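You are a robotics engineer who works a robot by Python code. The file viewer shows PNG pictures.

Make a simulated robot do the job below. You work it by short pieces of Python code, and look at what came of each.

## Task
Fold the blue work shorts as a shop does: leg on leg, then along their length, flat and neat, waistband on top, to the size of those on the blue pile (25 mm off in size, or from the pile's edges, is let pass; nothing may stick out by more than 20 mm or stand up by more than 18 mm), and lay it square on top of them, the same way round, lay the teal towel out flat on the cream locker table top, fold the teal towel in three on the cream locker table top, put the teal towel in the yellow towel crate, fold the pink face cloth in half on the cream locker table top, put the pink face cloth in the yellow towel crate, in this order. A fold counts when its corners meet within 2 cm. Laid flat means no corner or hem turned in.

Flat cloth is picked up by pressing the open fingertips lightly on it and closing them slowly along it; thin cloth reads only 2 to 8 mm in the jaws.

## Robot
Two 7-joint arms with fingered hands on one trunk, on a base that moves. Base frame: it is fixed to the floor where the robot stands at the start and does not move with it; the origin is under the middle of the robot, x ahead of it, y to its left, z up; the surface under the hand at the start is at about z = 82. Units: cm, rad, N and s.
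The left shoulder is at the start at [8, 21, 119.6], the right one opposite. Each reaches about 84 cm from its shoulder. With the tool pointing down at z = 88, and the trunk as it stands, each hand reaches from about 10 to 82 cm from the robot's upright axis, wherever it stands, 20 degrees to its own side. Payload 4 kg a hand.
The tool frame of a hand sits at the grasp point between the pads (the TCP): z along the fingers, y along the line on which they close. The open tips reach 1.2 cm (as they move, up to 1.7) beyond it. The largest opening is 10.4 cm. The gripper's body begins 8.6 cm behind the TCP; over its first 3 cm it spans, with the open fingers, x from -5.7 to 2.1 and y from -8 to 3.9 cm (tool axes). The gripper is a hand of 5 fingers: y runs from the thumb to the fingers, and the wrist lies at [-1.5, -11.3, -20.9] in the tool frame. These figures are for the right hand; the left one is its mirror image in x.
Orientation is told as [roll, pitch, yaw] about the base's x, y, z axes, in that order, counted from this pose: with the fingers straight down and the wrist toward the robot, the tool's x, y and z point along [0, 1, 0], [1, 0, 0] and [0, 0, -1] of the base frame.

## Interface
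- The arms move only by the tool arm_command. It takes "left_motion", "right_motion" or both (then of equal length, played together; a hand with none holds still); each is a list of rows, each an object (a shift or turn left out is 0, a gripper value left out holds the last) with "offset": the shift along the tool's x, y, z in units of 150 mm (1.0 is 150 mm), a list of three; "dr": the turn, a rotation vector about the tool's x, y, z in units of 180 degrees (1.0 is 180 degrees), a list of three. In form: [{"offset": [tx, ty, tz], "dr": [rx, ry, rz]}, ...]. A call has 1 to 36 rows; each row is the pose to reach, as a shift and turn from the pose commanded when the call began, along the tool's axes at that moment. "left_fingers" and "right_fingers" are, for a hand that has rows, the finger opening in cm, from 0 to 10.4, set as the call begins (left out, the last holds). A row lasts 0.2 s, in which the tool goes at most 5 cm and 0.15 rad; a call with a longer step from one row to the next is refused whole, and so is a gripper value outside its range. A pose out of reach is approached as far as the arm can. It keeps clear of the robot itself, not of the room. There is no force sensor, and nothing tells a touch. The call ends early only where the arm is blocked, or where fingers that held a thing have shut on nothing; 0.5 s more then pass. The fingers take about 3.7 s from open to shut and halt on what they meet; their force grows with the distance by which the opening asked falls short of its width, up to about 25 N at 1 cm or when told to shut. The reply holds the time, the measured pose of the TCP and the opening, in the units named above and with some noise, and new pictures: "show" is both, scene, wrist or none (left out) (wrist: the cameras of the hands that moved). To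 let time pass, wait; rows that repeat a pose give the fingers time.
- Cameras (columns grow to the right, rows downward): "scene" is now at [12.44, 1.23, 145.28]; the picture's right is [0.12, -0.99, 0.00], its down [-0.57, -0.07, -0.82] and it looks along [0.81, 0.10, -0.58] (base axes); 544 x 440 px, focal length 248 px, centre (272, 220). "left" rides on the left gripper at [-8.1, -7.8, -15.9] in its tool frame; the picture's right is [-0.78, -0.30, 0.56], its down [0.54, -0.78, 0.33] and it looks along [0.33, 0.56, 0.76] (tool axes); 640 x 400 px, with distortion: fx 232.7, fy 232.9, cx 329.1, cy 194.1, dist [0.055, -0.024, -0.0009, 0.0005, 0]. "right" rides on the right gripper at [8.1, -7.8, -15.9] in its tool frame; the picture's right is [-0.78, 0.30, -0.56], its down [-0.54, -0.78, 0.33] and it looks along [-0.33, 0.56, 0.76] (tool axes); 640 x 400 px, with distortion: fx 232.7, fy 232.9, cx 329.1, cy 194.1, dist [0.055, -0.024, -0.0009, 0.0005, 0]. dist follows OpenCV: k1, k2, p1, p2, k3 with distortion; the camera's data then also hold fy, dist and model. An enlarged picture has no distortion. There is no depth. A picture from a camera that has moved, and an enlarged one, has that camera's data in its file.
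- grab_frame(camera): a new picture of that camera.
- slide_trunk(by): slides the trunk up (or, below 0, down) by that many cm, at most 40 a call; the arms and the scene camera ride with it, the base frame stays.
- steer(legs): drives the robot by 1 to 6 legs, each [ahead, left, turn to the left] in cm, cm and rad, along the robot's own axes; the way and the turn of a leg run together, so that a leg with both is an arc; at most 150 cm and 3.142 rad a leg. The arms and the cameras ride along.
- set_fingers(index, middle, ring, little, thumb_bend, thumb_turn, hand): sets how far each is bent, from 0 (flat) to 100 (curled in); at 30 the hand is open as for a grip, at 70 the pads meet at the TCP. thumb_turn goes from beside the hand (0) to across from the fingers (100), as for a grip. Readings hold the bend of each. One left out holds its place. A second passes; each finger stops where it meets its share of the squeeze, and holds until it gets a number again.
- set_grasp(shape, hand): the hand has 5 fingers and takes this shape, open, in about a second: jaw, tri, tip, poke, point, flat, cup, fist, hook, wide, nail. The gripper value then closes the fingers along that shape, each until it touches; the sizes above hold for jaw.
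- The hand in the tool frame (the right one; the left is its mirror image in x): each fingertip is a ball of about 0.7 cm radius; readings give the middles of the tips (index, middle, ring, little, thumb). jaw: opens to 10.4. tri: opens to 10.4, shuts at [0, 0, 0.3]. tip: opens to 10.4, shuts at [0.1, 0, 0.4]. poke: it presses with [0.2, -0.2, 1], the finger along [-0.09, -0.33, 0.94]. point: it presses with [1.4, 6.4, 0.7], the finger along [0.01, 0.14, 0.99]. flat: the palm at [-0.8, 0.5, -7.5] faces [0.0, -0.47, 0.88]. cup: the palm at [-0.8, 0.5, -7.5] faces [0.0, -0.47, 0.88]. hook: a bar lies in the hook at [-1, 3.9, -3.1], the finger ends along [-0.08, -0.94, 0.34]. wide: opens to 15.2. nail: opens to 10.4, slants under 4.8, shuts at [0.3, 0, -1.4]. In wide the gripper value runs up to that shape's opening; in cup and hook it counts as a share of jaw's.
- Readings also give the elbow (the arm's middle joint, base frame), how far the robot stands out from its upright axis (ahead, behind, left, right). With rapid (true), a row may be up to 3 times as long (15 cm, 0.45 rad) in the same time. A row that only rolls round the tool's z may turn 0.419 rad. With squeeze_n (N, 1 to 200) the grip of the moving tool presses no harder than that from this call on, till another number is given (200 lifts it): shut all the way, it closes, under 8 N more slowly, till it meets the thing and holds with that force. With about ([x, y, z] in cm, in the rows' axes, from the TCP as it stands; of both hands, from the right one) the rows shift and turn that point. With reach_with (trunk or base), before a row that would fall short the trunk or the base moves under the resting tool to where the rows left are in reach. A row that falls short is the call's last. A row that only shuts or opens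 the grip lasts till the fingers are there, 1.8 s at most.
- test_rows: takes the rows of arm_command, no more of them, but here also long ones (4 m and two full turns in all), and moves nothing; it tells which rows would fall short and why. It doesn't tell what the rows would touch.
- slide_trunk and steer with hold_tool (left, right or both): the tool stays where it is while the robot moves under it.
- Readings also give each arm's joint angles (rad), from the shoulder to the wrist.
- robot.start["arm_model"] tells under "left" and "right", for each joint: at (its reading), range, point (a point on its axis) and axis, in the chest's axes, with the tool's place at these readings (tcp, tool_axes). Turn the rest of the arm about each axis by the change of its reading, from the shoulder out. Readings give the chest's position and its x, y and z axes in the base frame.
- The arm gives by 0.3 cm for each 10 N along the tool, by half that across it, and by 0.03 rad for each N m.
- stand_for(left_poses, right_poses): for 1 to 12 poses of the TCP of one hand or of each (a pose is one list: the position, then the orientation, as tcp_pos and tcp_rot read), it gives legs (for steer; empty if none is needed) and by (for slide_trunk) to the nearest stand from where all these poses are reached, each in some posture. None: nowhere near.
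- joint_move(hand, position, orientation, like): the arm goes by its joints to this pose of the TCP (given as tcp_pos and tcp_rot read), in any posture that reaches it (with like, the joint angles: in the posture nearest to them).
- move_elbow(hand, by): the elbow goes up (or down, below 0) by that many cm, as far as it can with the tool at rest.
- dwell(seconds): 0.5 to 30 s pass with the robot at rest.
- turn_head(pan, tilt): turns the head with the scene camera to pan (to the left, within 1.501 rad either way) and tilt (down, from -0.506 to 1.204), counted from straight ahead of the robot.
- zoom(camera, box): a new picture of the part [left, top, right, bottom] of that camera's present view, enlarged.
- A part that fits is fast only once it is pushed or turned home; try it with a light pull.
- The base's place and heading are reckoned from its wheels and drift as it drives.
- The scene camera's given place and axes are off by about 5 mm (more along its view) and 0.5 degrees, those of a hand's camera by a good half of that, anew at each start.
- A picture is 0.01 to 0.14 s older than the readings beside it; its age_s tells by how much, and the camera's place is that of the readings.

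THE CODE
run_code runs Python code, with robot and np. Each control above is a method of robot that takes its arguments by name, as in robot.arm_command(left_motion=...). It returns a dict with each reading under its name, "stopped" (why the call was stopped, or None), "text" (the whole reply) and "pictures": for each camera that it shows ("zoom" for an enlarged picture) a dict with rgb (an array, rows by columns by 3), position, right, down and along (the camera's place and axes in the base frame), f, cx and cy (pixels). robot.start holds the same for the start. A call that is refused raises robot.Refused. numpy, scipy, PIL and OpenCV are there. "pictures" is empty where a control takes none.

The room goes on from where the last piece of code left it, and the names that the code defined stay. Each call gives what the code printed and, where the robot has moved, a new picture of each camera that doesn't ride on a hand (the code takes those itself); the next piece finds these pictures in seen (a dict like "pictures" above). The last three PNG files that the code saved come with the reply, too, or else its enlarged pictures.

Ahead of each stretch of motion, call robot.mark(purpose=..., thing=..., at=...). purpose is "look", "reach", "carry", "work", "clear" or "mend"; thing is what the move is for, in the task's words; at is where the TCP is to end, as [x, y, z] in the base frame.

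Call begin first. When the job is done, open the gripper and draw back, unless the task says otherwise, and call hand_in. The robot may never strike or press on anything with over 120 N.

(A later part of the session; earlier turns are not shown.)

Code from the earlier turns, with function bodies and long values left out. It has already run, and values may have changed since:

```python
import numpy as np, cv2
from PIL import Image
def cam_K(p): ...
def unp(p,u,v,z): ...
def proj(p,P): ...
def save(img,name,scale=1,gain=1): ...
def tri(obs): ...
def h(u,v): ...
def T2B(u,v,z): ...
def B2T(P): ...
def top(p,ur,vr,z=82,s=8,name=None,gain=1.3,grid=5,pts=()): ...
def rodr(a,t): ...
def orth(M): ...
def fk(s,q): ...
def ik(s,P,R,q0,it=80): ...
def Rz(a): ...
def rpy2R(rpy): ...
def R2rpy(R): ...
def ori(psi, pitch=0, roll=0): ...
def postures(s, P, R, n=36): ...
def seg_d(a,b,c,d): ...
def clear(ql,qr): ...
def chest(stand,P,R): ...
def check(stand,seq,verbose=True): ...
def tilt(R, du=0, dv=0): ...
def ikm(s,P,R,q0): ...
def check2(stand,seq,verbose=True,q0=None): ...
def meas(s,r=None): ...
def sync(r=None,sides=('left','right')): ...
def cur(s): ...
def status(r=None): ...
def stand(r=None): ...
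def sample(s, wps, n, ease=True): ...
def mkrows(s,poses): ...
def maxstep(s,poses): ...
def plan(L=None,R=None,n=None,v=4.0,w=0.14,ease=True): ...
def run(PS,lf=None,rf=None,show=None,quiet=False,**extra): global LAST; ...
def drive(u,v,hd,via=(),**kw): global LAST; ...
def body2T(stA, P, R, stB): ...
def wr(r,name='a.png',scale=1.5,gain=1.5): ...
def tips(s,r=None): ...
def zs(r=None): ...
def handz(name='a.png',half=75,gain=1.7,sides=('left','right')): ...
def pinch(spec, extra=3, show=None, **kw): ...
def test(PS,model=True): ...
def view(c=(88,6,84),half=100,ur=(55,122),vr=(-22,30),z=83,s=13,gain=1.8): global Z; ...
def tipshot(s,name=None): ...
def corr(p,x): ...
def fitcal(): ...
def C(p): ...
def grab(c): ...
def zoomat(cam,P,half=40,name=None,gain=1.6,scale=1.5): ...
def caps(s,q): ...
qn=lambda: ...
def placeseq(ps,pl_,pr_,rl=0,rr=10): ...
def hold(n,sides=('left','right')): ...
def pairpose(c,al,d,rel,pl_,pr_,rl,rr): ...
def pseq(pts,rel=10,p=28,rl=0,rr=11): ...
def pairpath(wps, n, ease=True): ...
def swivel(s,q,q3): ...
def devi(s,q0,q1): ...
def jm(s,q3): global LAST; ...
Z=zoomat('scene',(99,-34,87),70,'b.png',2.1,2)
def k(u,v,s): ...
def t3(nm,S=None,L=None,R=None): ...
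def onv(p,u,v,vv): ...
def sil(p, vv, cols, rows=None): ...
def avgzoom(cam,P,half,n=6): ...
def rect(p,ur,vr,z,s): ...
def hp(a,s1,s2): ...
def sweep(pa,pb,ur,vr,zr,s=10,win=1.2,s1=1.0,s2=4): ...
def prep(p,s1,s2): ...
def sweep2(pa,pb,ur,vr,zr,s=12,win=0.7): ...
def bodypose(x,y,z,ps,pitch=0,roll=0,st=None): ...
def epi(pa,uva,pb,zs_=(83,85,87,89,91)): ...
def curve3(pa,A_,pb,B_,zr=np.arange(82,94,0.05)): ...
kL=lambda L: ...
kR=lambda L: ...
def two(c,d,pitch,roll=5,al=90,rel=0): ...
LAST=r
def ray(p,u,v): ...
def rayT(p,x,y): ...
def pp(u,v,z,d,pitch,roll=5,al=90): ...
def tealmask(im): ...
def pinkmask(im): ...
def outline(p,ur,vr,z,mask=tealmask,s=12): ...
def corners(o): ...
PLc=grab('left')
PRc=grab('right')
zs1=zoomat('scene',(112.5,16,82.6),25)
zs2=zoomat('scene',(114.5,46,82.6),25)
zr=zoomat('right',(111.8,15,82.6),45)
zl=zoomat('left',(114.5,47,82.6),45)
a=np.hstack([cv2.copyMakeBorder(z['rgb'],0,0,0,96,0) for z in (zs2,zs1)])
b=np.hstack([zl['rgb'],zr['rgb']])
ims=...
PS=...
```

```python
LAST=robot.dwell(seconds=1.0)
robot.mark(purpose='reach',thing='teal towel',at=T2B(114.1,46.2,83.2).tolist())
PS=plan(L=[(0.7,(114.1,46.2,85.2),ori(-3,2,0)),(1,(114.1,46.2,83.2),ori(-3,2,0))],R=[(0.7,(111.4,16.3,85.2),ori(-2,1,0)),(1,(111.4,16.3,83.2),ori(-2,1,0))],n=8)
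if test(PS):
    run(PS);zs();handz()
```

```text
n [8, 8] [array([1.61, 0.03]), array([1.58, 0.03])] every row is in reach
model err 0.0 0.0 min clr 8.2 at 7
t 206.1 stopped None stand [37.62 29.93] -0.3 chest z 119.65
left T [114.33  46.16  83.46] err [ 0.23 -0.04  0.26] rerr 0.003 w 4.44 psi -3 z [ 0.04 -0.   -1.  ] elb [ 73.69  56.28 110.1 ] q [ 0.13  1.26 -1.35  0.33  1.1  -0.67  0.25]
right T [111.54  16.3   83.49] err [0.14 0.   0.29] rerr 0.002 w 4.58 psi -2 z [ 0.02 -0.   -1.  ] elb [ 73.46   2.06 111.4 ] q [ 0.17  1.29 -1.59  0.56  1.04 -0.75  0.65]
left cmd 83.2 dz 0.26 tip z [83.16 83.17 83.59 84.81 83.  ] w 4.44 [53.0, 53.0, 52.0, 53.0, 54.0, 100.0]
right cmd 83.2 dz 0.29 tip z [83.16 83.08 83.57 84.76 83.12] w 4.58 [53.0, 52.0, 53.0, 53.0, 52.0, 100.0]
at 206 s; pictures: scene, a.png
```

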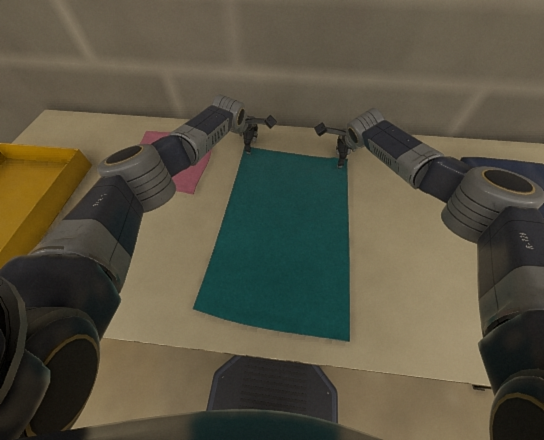

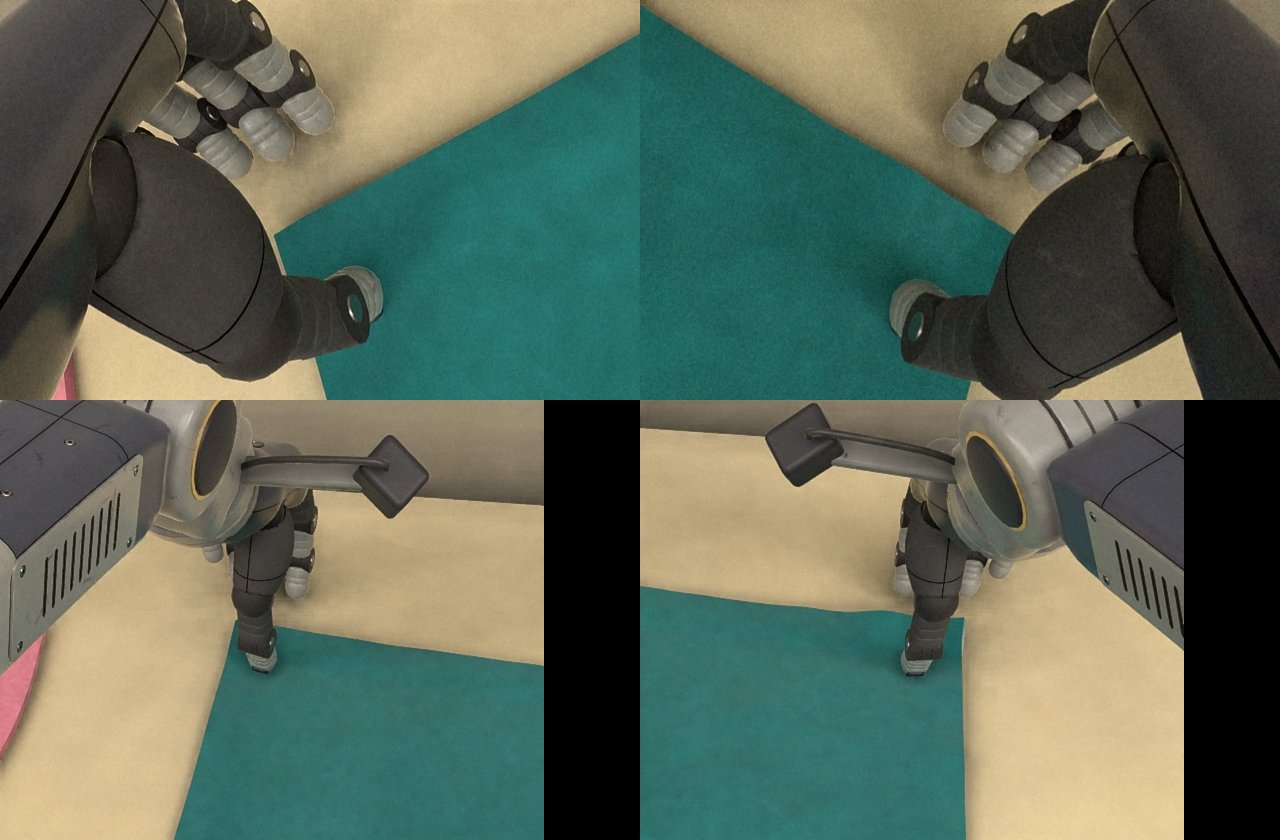

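```python
pinch({'left':(-1.5,83.12),'right':(-1.5,83.12)});zs()
handz('b.png')
robot.mark(purpose='work',thing='teal towel',at=T2B(80,47.3,85).tolist())
PL,_=cur('left');PR,_=cur('right')
PS=plan(L=[(1,PL+[-2.0,0,5.5],ori(-3,6,0))],R=[(1,PR+[-2.0,0.1,5.5],ori(-2,6,0))],n=5)
run(PS);handz()
```

```text
left cmd 83.12 dz 0.28 tip z [83.06 82.99 83.32 84.62 83.02] w 0.0 [70.0, 71.0, 72.0, 72.0, 69.0, 100.0]
right cmd 83.12 dz 0.41 tip z [83.16 83.12 83.62 84.81 83.17] w 0.0 [69.0, 72.0, 72.0, 72.0, 69.0, 100.0]
t 210.3 stopped None stand [37.62 29.93] -0.3 chest z 119.58
left T [110.77  46.3   88.59] err [ 0.16  0.02 -0.03] rerr 0.004 w 0.0 psi -3 z [ 0.1  -0.   -0.99] elb [ 71.48  63.98 111.1 ] q [ 0.41  1.29 -1.48  0.88  0.89 -0.81  0.61]
right T [108.02  16.4   88.48] err [ 0.12 -0.06 -0.14] rerr 0.006 w 0.0 psi -2 z [ 0.1  -0.01 -0.99] elb [ 71.91  -4.01 113.7 ] q [ 0.38  1.37 -1.67  1.02  0.83 -0.86  0.97]
at 210 s; pictures: scene, b.png, a.png
```

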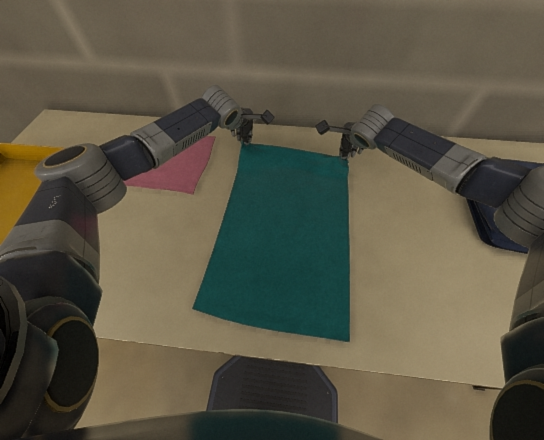

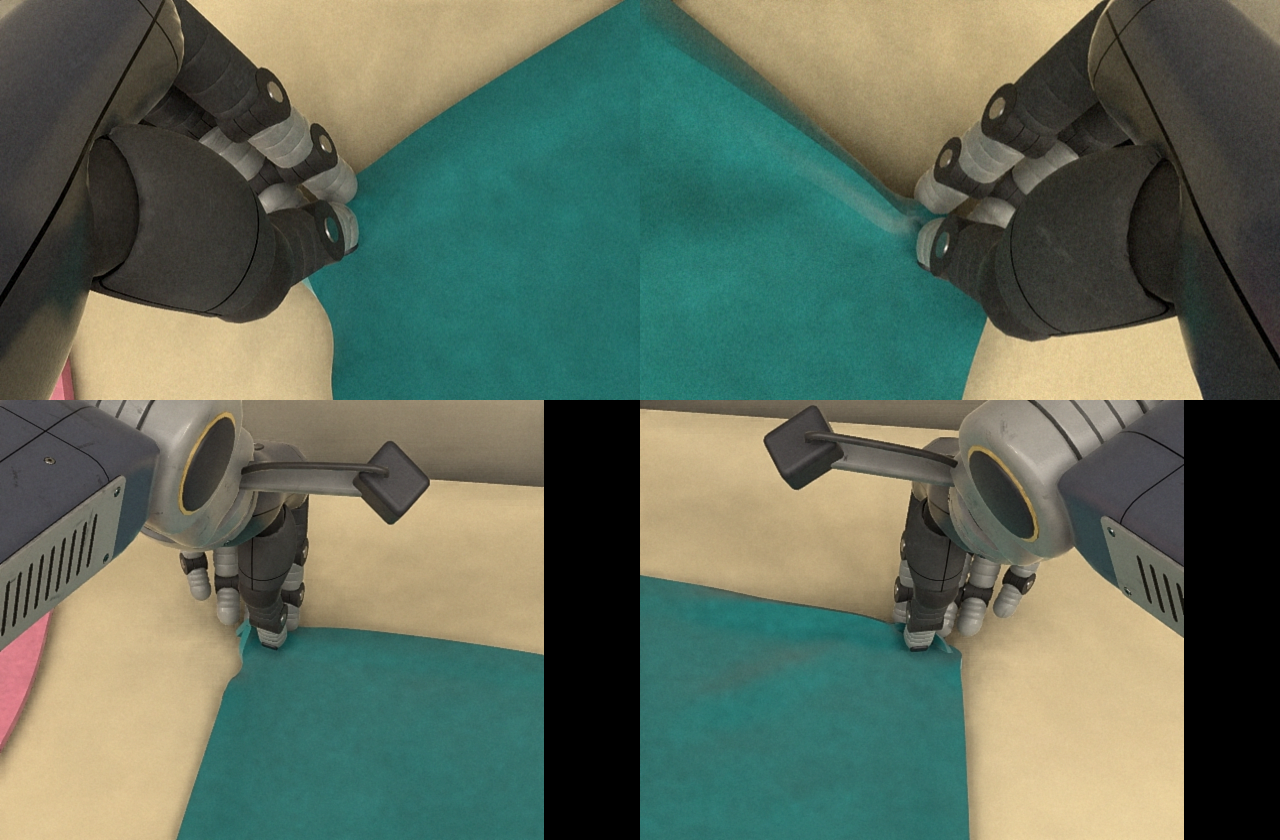

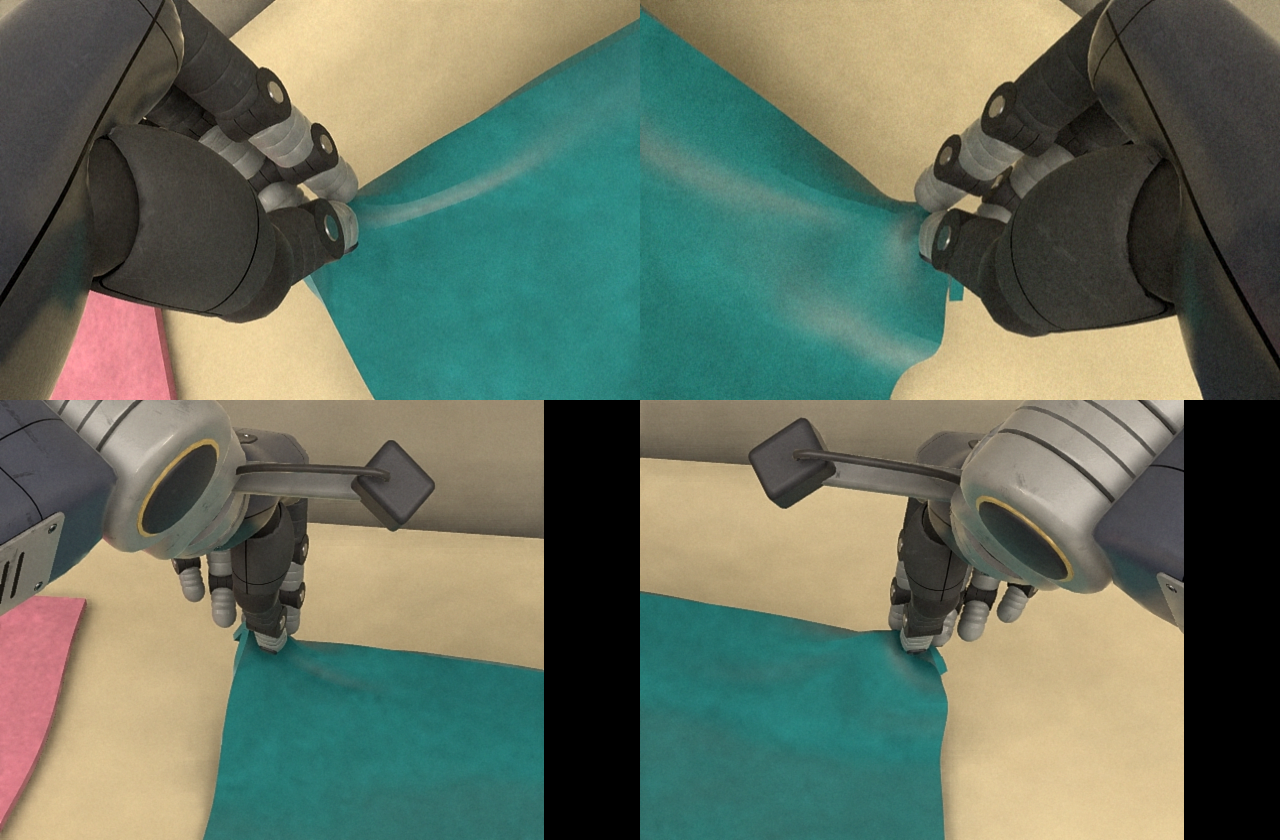

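```python
PS=plan(L=[(1,(106.8,46.35,93.6),ori(-3,10,0))],R=[(1,(104.0,16.55,93.6),ori(-3,10,0))],n=4)
run(PS,quiet=True)
r=drive(17.5,30.6,-0.3)
view(c=(80,33,83),half=110,ur=(50,110),vr=(8,58),z=82.7,s=14,gain=1.6)
handz()
```

```text
legs [[-20.12   0.55   0.  ]]
t 214.0 stopped None stand [16.83 30.48] -0.5 chest z 119.58
left T [86.45 46.91 93.48] err [0. 0. 0.] rerr 0.0 w 0.0 psi -3 z [ 0.17 -0.   -0.98] elb [ 48.7   68.93 112.3 ] q [ 0.57  1.33 -1.5   1.22  0.76 -0.91  0.8 ]
right T [83.51 17.05 93.49] err [0. 0. 0.] rerr 0.0 w 0.0 psi -3 z [ 0.17 -0.01 -0.99] elb [ 49.58  -6.87 115.9 ] q [ 0.52  1.44 -1.67  1.34  0.72 -0.99  1.16]
at 214 s; pictures: scene, b.png, c.png, a.png
```

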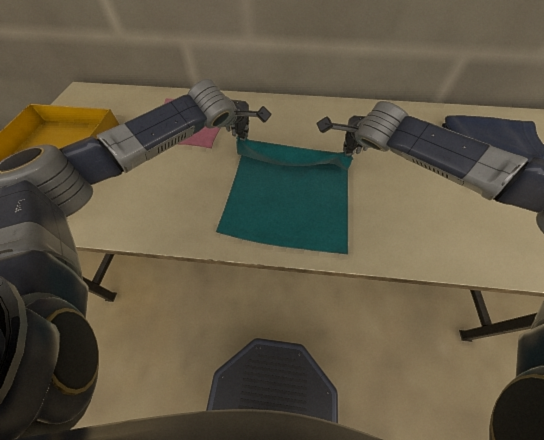

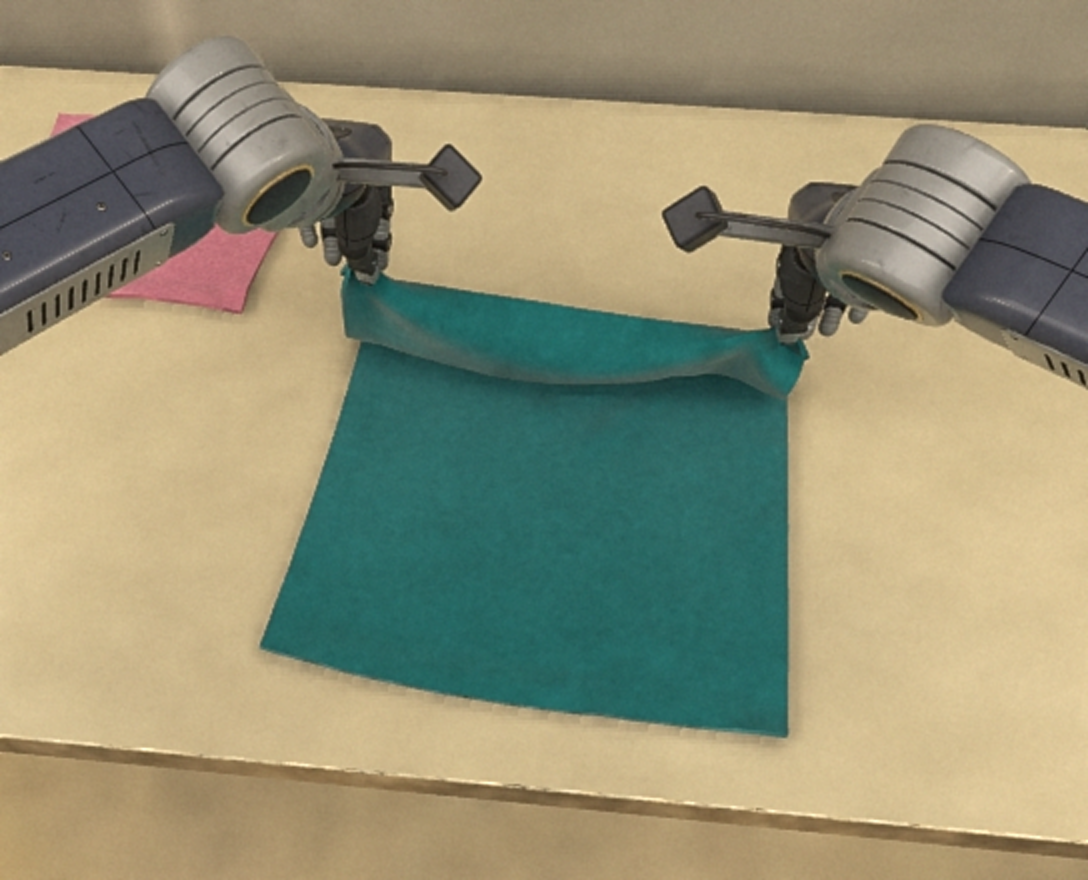

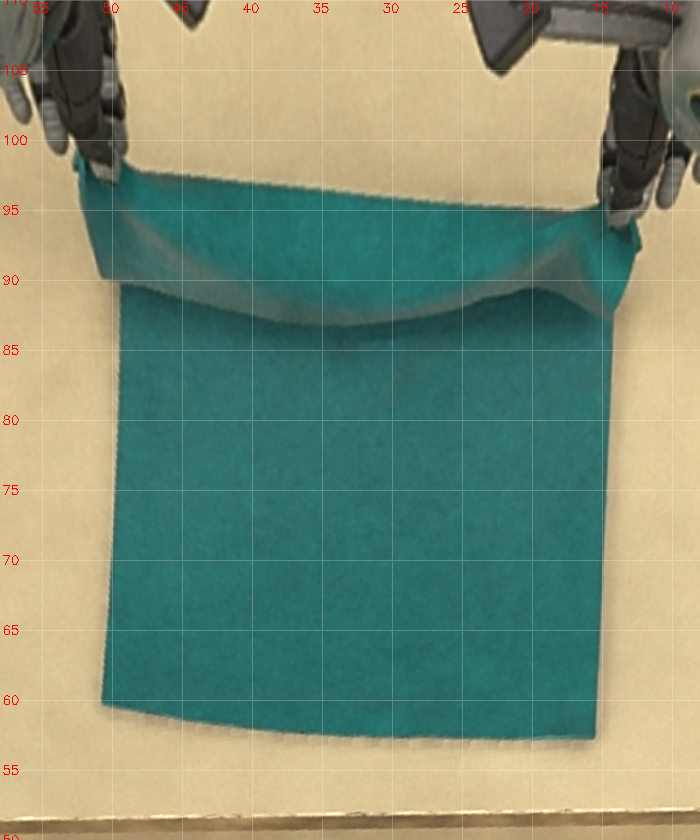

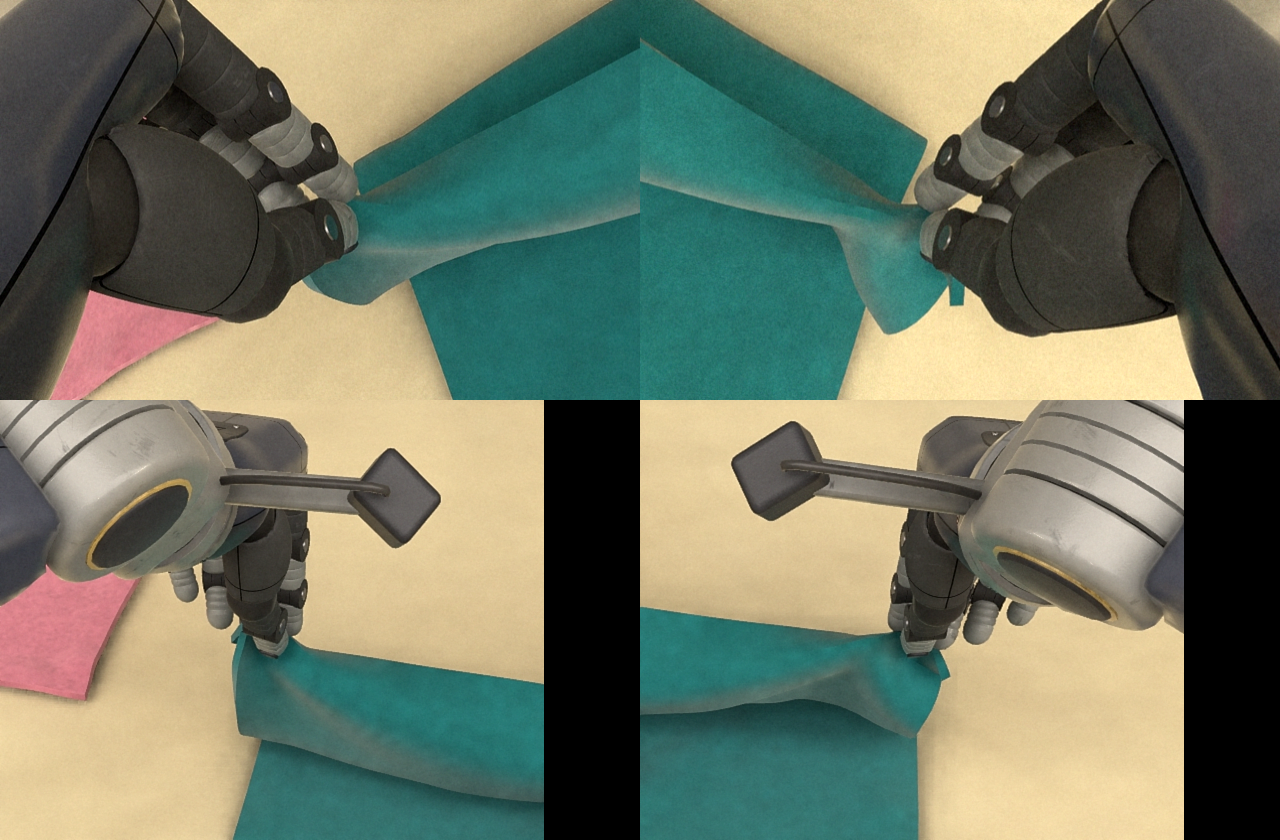

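```python
PS=plan(L=[(0.55,(82.6,47.2,90.6),ori(-3,34,0)),(1,(80.6,47.4,86.6),ori(-3,47,0))],R=[(0.55,(79.8,17.3,90.6),ori(-3,34,0)),(1,(77.9,17.5,86.6),ori(-3,47,0))],n=10)
if test(PS):
    run(PS)
    view(c=(80,33,83),half=90,ur=(50,110),vr=(8,58),z=83.2,s=14,gain=1.6)
    handz(half=110)
```

```text
n [10, 10] [array([1.21, 0.1 ]), array([1.2, 0.1])] every row is in reach
model err 0.0 0.0 min clr 8.0 at 0
t 217.6 stopped None stand [16.83 30.48] -0.5 chest z 119.6
left T [80.58 47.39 86.63] err [-0.02 -0.01  0.03] rerr 0.002 w 0.0 psi -3 z [ 0.73 -0.04 -0.68] elb [31.44 65.23 93.5 ] q [ 1.01  0.52 -1.55  1.46 -1.   -0.44  1.55]
right T [77.94 17.49 86.64] err [ 0.04 -0.01  0.04] rerr 0.003 w 0.0 psi -3 z [ 0.73 -0.04 -0.68] elb [ 42.42  -8.25 103.1 ] q [ 0.71  0.96 -2.02  1.51 -0.72 -1.12  1.97]
at 218 s; pictures: scene, b.png, c.png, a.png
```

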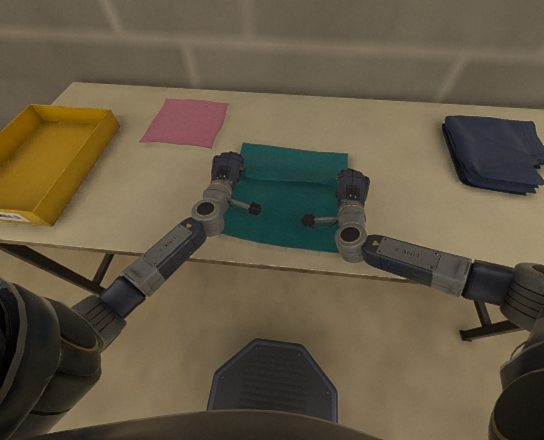

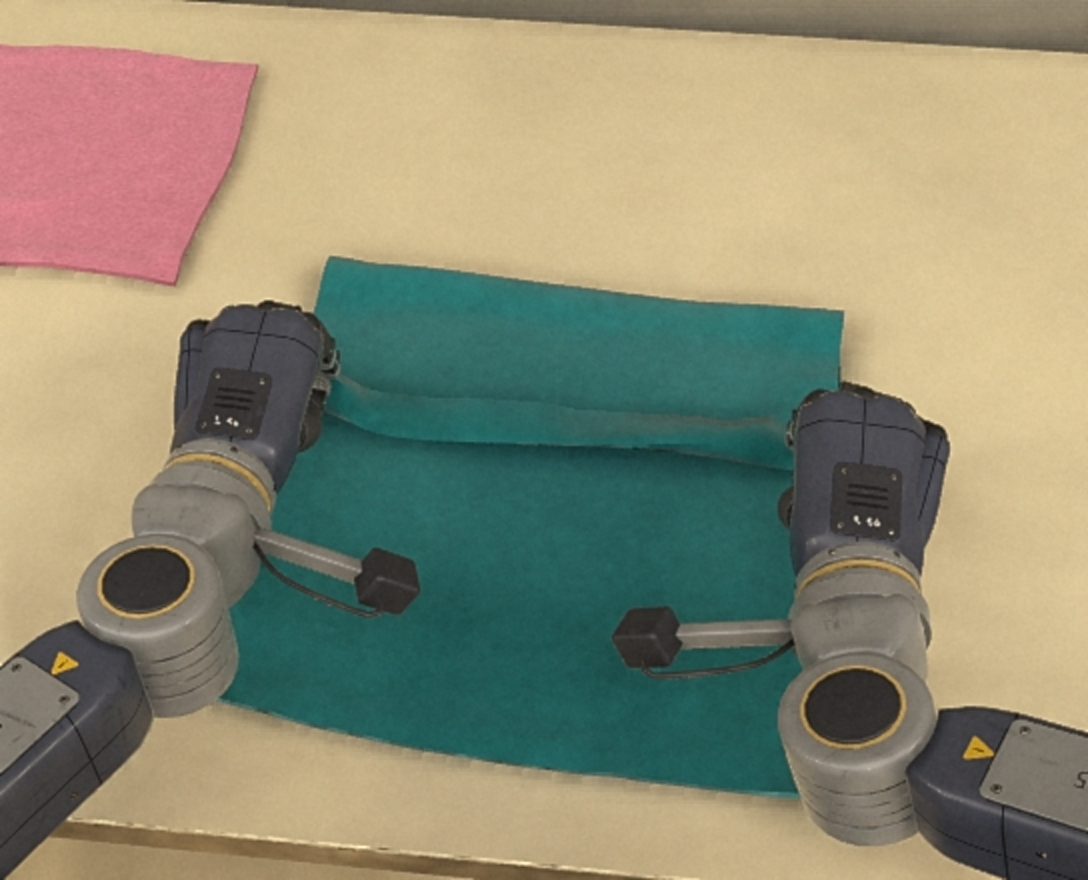

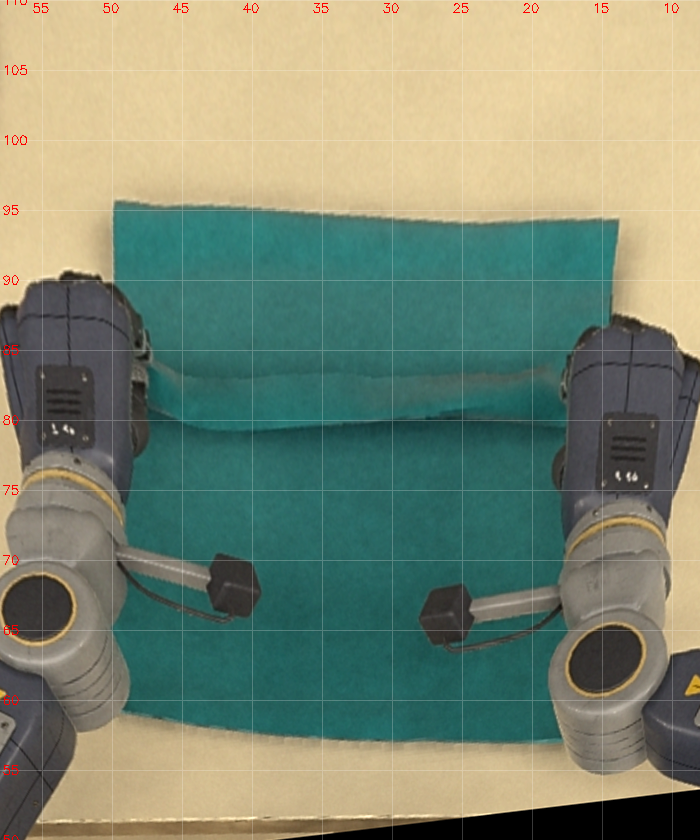

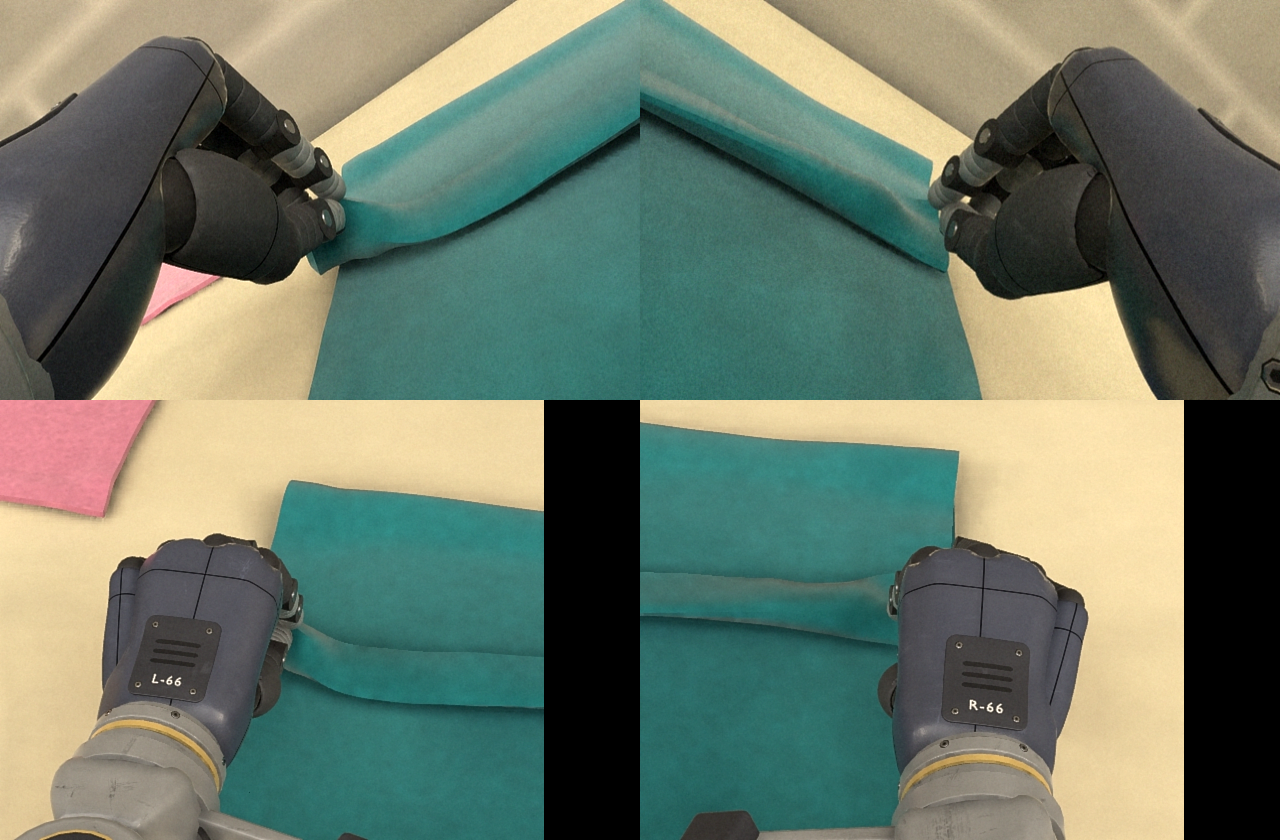

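```python
PLc=grab('left');PRc=grab('right')
zl=zoomat('left',(82,33,84),130);zr=zoomat('right',(81,32,84),130)
save(np.vstack([zl['rgb'],zr['rgb']]),'a.png',1.6,1.7)
zs_=zoomat('scene',(83,32,84),50,'b.png',1.8,2)
save(np.vstack([PLc['rgb'],PRc['rgb']]),'c.png',1.5,1.7)
```

```text
at 218 s; pictures: a.png, b.png, c.png
```

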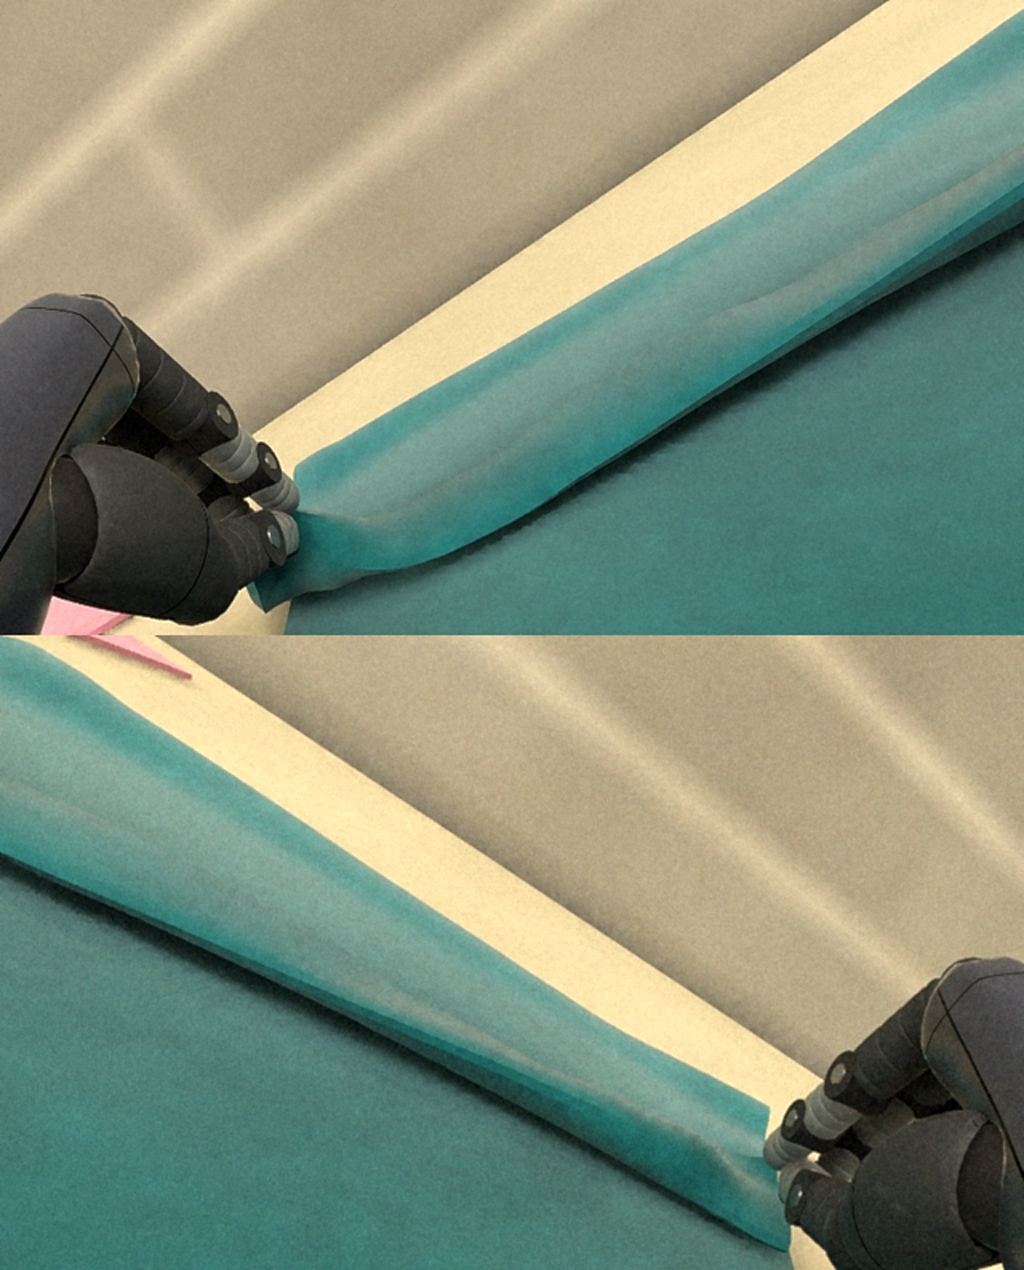

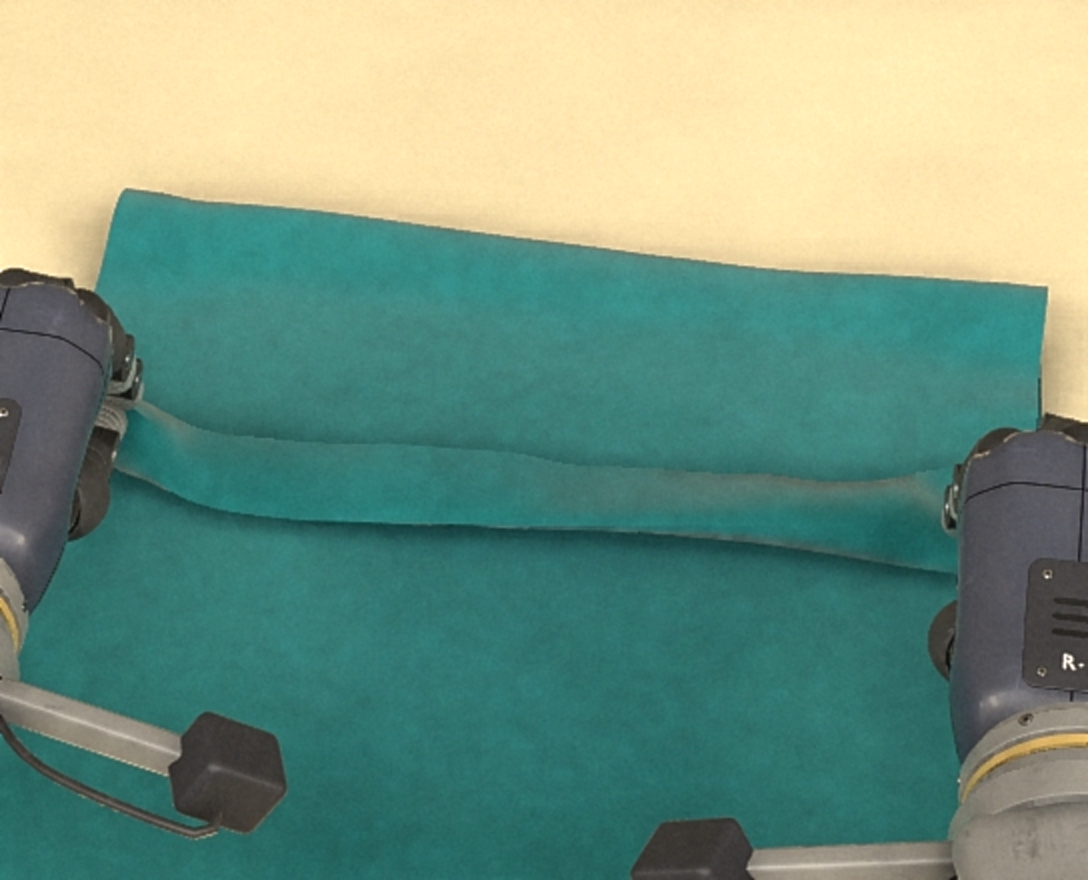

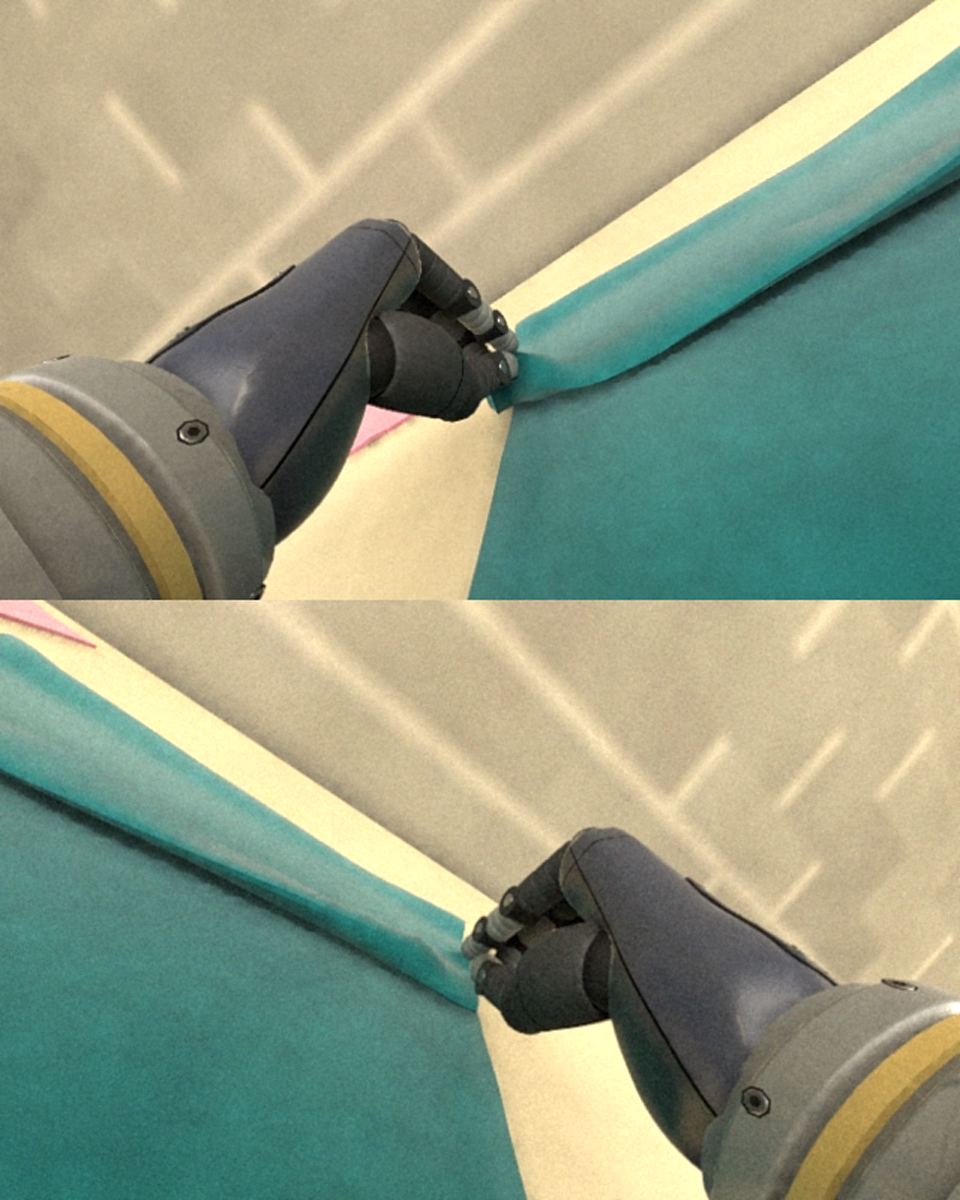

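```python
PS=plan(L=[(0.33,(80.6,47.3,86.1),ori(-3,27,0)),(0.5,(78.4,47.3,85.3),ori(-3,17,0)),(0.75,(73.2,47.4,85.1),ori(-3,10,0)),(1,(69,47.6,92),ori(-3,6,0))],
        R=[(0.33,(78.3,17.5,86.1),ori(-3,27,0)),(0.5,(77.0,17.5,85.3),ori(-3,17,0)),(0.75,(72.0,17.6,85.1),ori(-3,10,0)),(1,(67,17.8,92),ori(-3,6,0))],n=18,ease=False)
if test(PS):
    run(PS,lf=3.2,rf=3.2)
    view(c=(78,33,83),half=80,ur=(50,102),vr=(8,58),z=83.2,s=16,gain=1.6)
    PLc=grab('left');PRc=grab('right');save(np.vstack([PLc['rgb'],PRc['rgb']]),'a.png',1.5,1.7)
```

```text
n [18, 18] [array([2.43, 0.06]), array([2.53, 0.06])] every row is in reach
model err 0.0 0.0 min clr 7.8 at 9
t 221.9 stopped None stand [16.83 30.48] -0.5 chest z 119.62
left T [68.99 47.61 92.02] err [-0.01  0.01  0.02] rerr 0.006 w 3.13 psi -3 z [ 0.1  -0.   -0.99] elb [ 40.03  75.4  108.5 ] q [ 0.95  1.19 -1.62  1.92  0.57 -1.22  1.01]
right T [67.07 17.87 91.97] err [ 0.07  0.07 -0.03] rerr 0.003 w 3.43 psi -3 z [ 0.1  -0.01 -0.99] elb [ 44.84 -11.74 113.2 ] q [ 0.74  1.34 -1.74  1.95  0.56 -1.32  1.4 ]
at 222 s; pictures: scene, b.png, c.png, a.png
```

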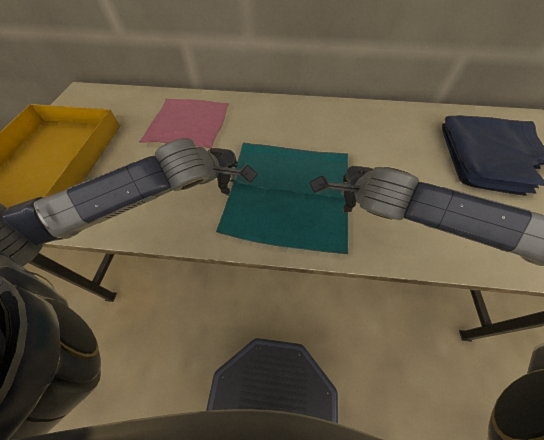

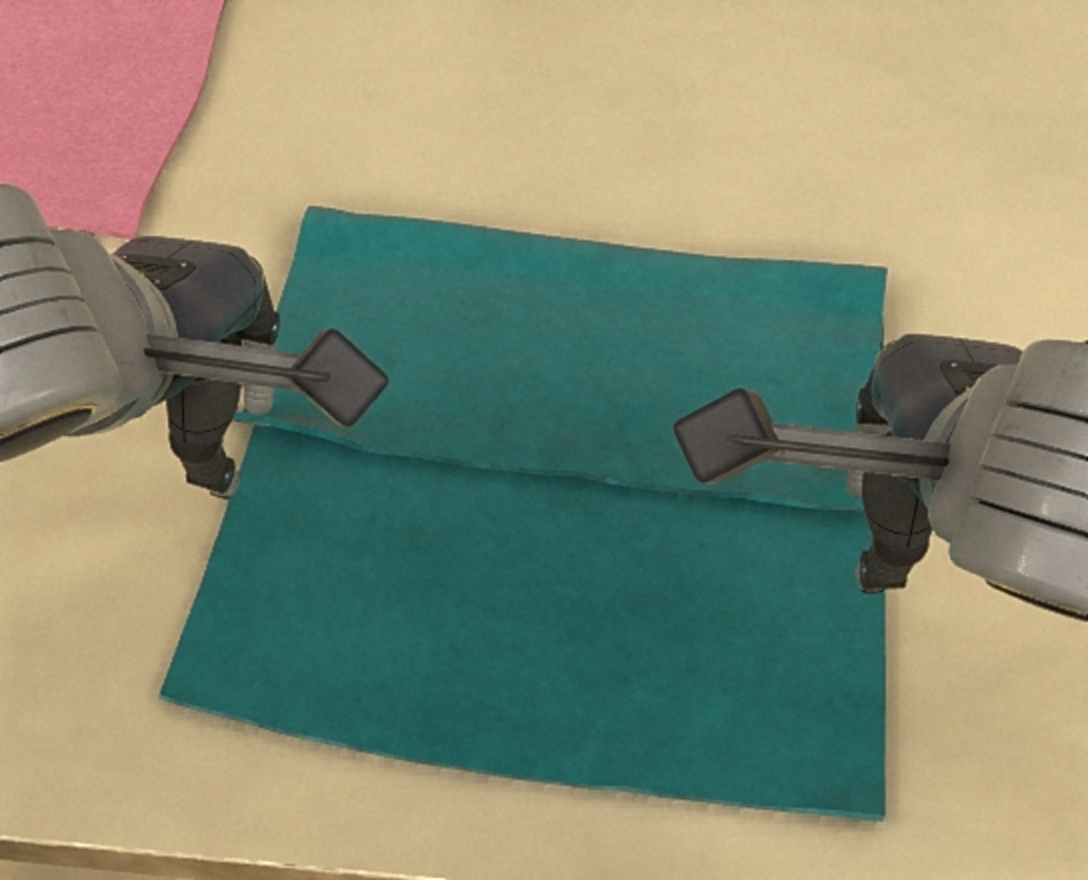

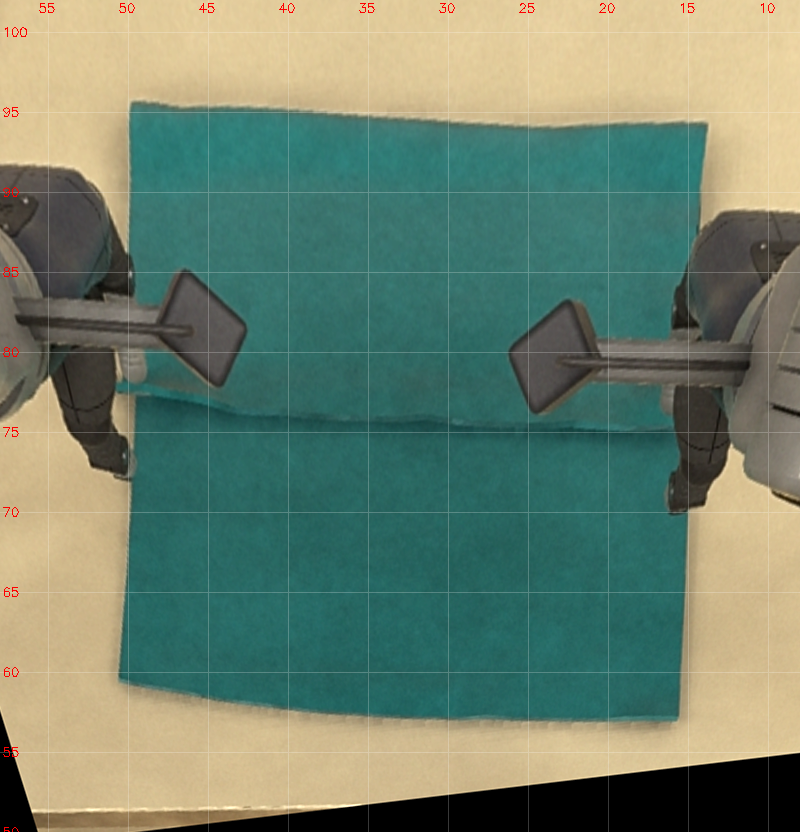

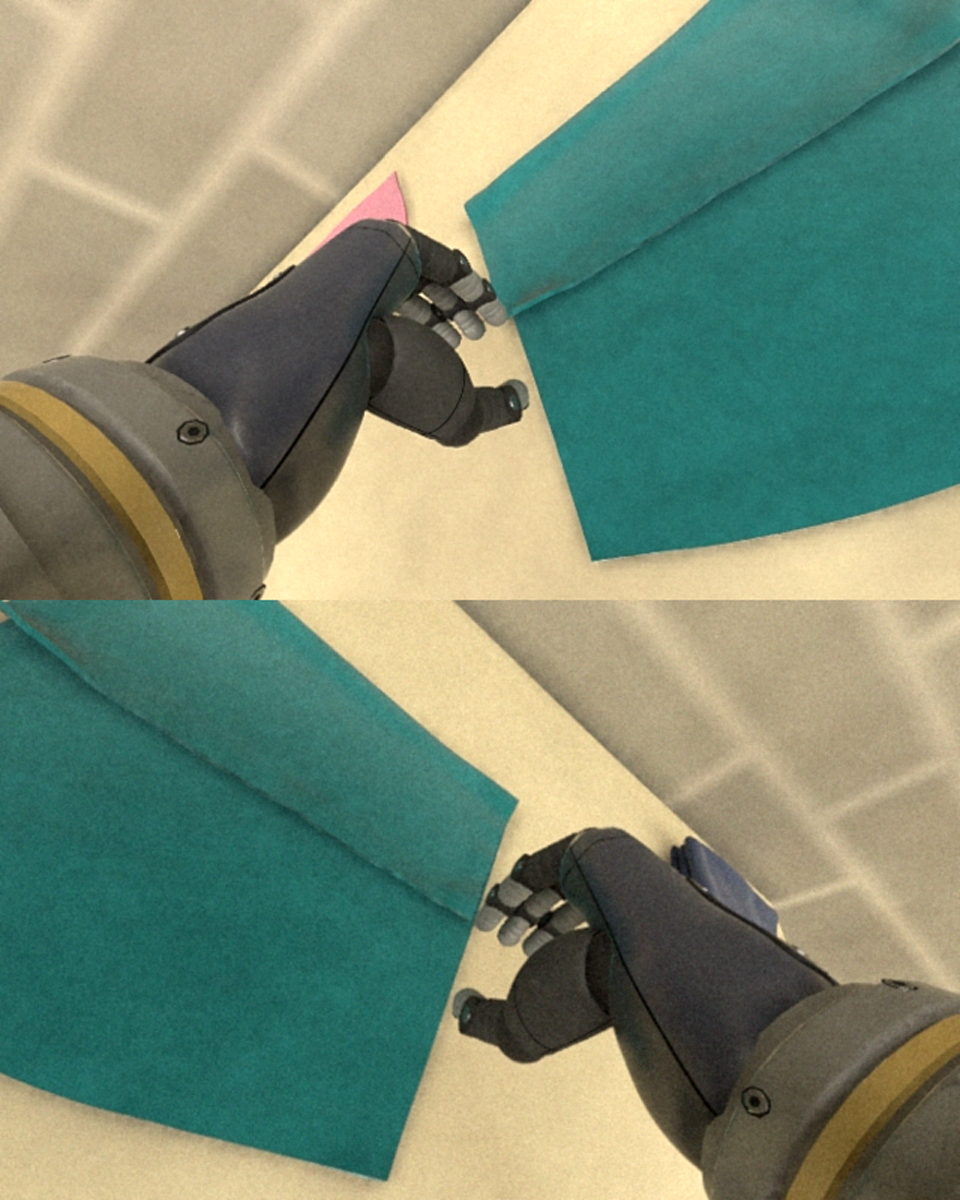

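```python
def multi(P,cams=('scene','left','right'),name='a.png',half=(22,40),gain=1.8):
    out={};ims=[]
    for c in cams:
        z=zoomat(c,P,half[0] if c=='scene' else half[1]);out[c]=z
        ims.append(cv2.copyMakeBorder(z['rgb'],0,440-z['rgb'].shape[0],0,640-z['rgb'].shape[1],0))
    return out,np.hstack(ims)
M1,i1=multi((77,50,83.6),('scene','left'));M2,i2=multi((75,15,83.4),('scene','right'))
save(np.vstack([i1,i2]),'a.png',1,1.9)
M3,i1=multi((95,49.5,83.6),('scene','left'));M4,i2=multi((93.5,14.5,83.4),('scene','right'))
save(np.vstack([i1,i2]),'b.png',1,1.9)
for z in (82.5,82.9):
    print(z,corners(outline(Z,(50,102),(8,58),z)),corners(outline(PLc,(50,70),(40,58),z))['NL'],corners(outline(PRc,(50,70),(8,25),z))['NR'])
```

```text
82.5 {'FL': array([96.21, 49.79]), 'FR': array([94.79, 13.71]), 'NL': array([59.96, 50.71]), 'NR': array([57.38, 15.62])} [59.96 50.96] [56.79 15.79]
82.9 {'FL': array([95.71, 49.71]), 'FR': array([94.38, 13.88]), 'NL': array([59.62, 50.46]), 'NR': array([57.29, 15.62])} [60.04 50.79] [56.88 15.88]
at 222 s; pictures: a.png, b.png
```

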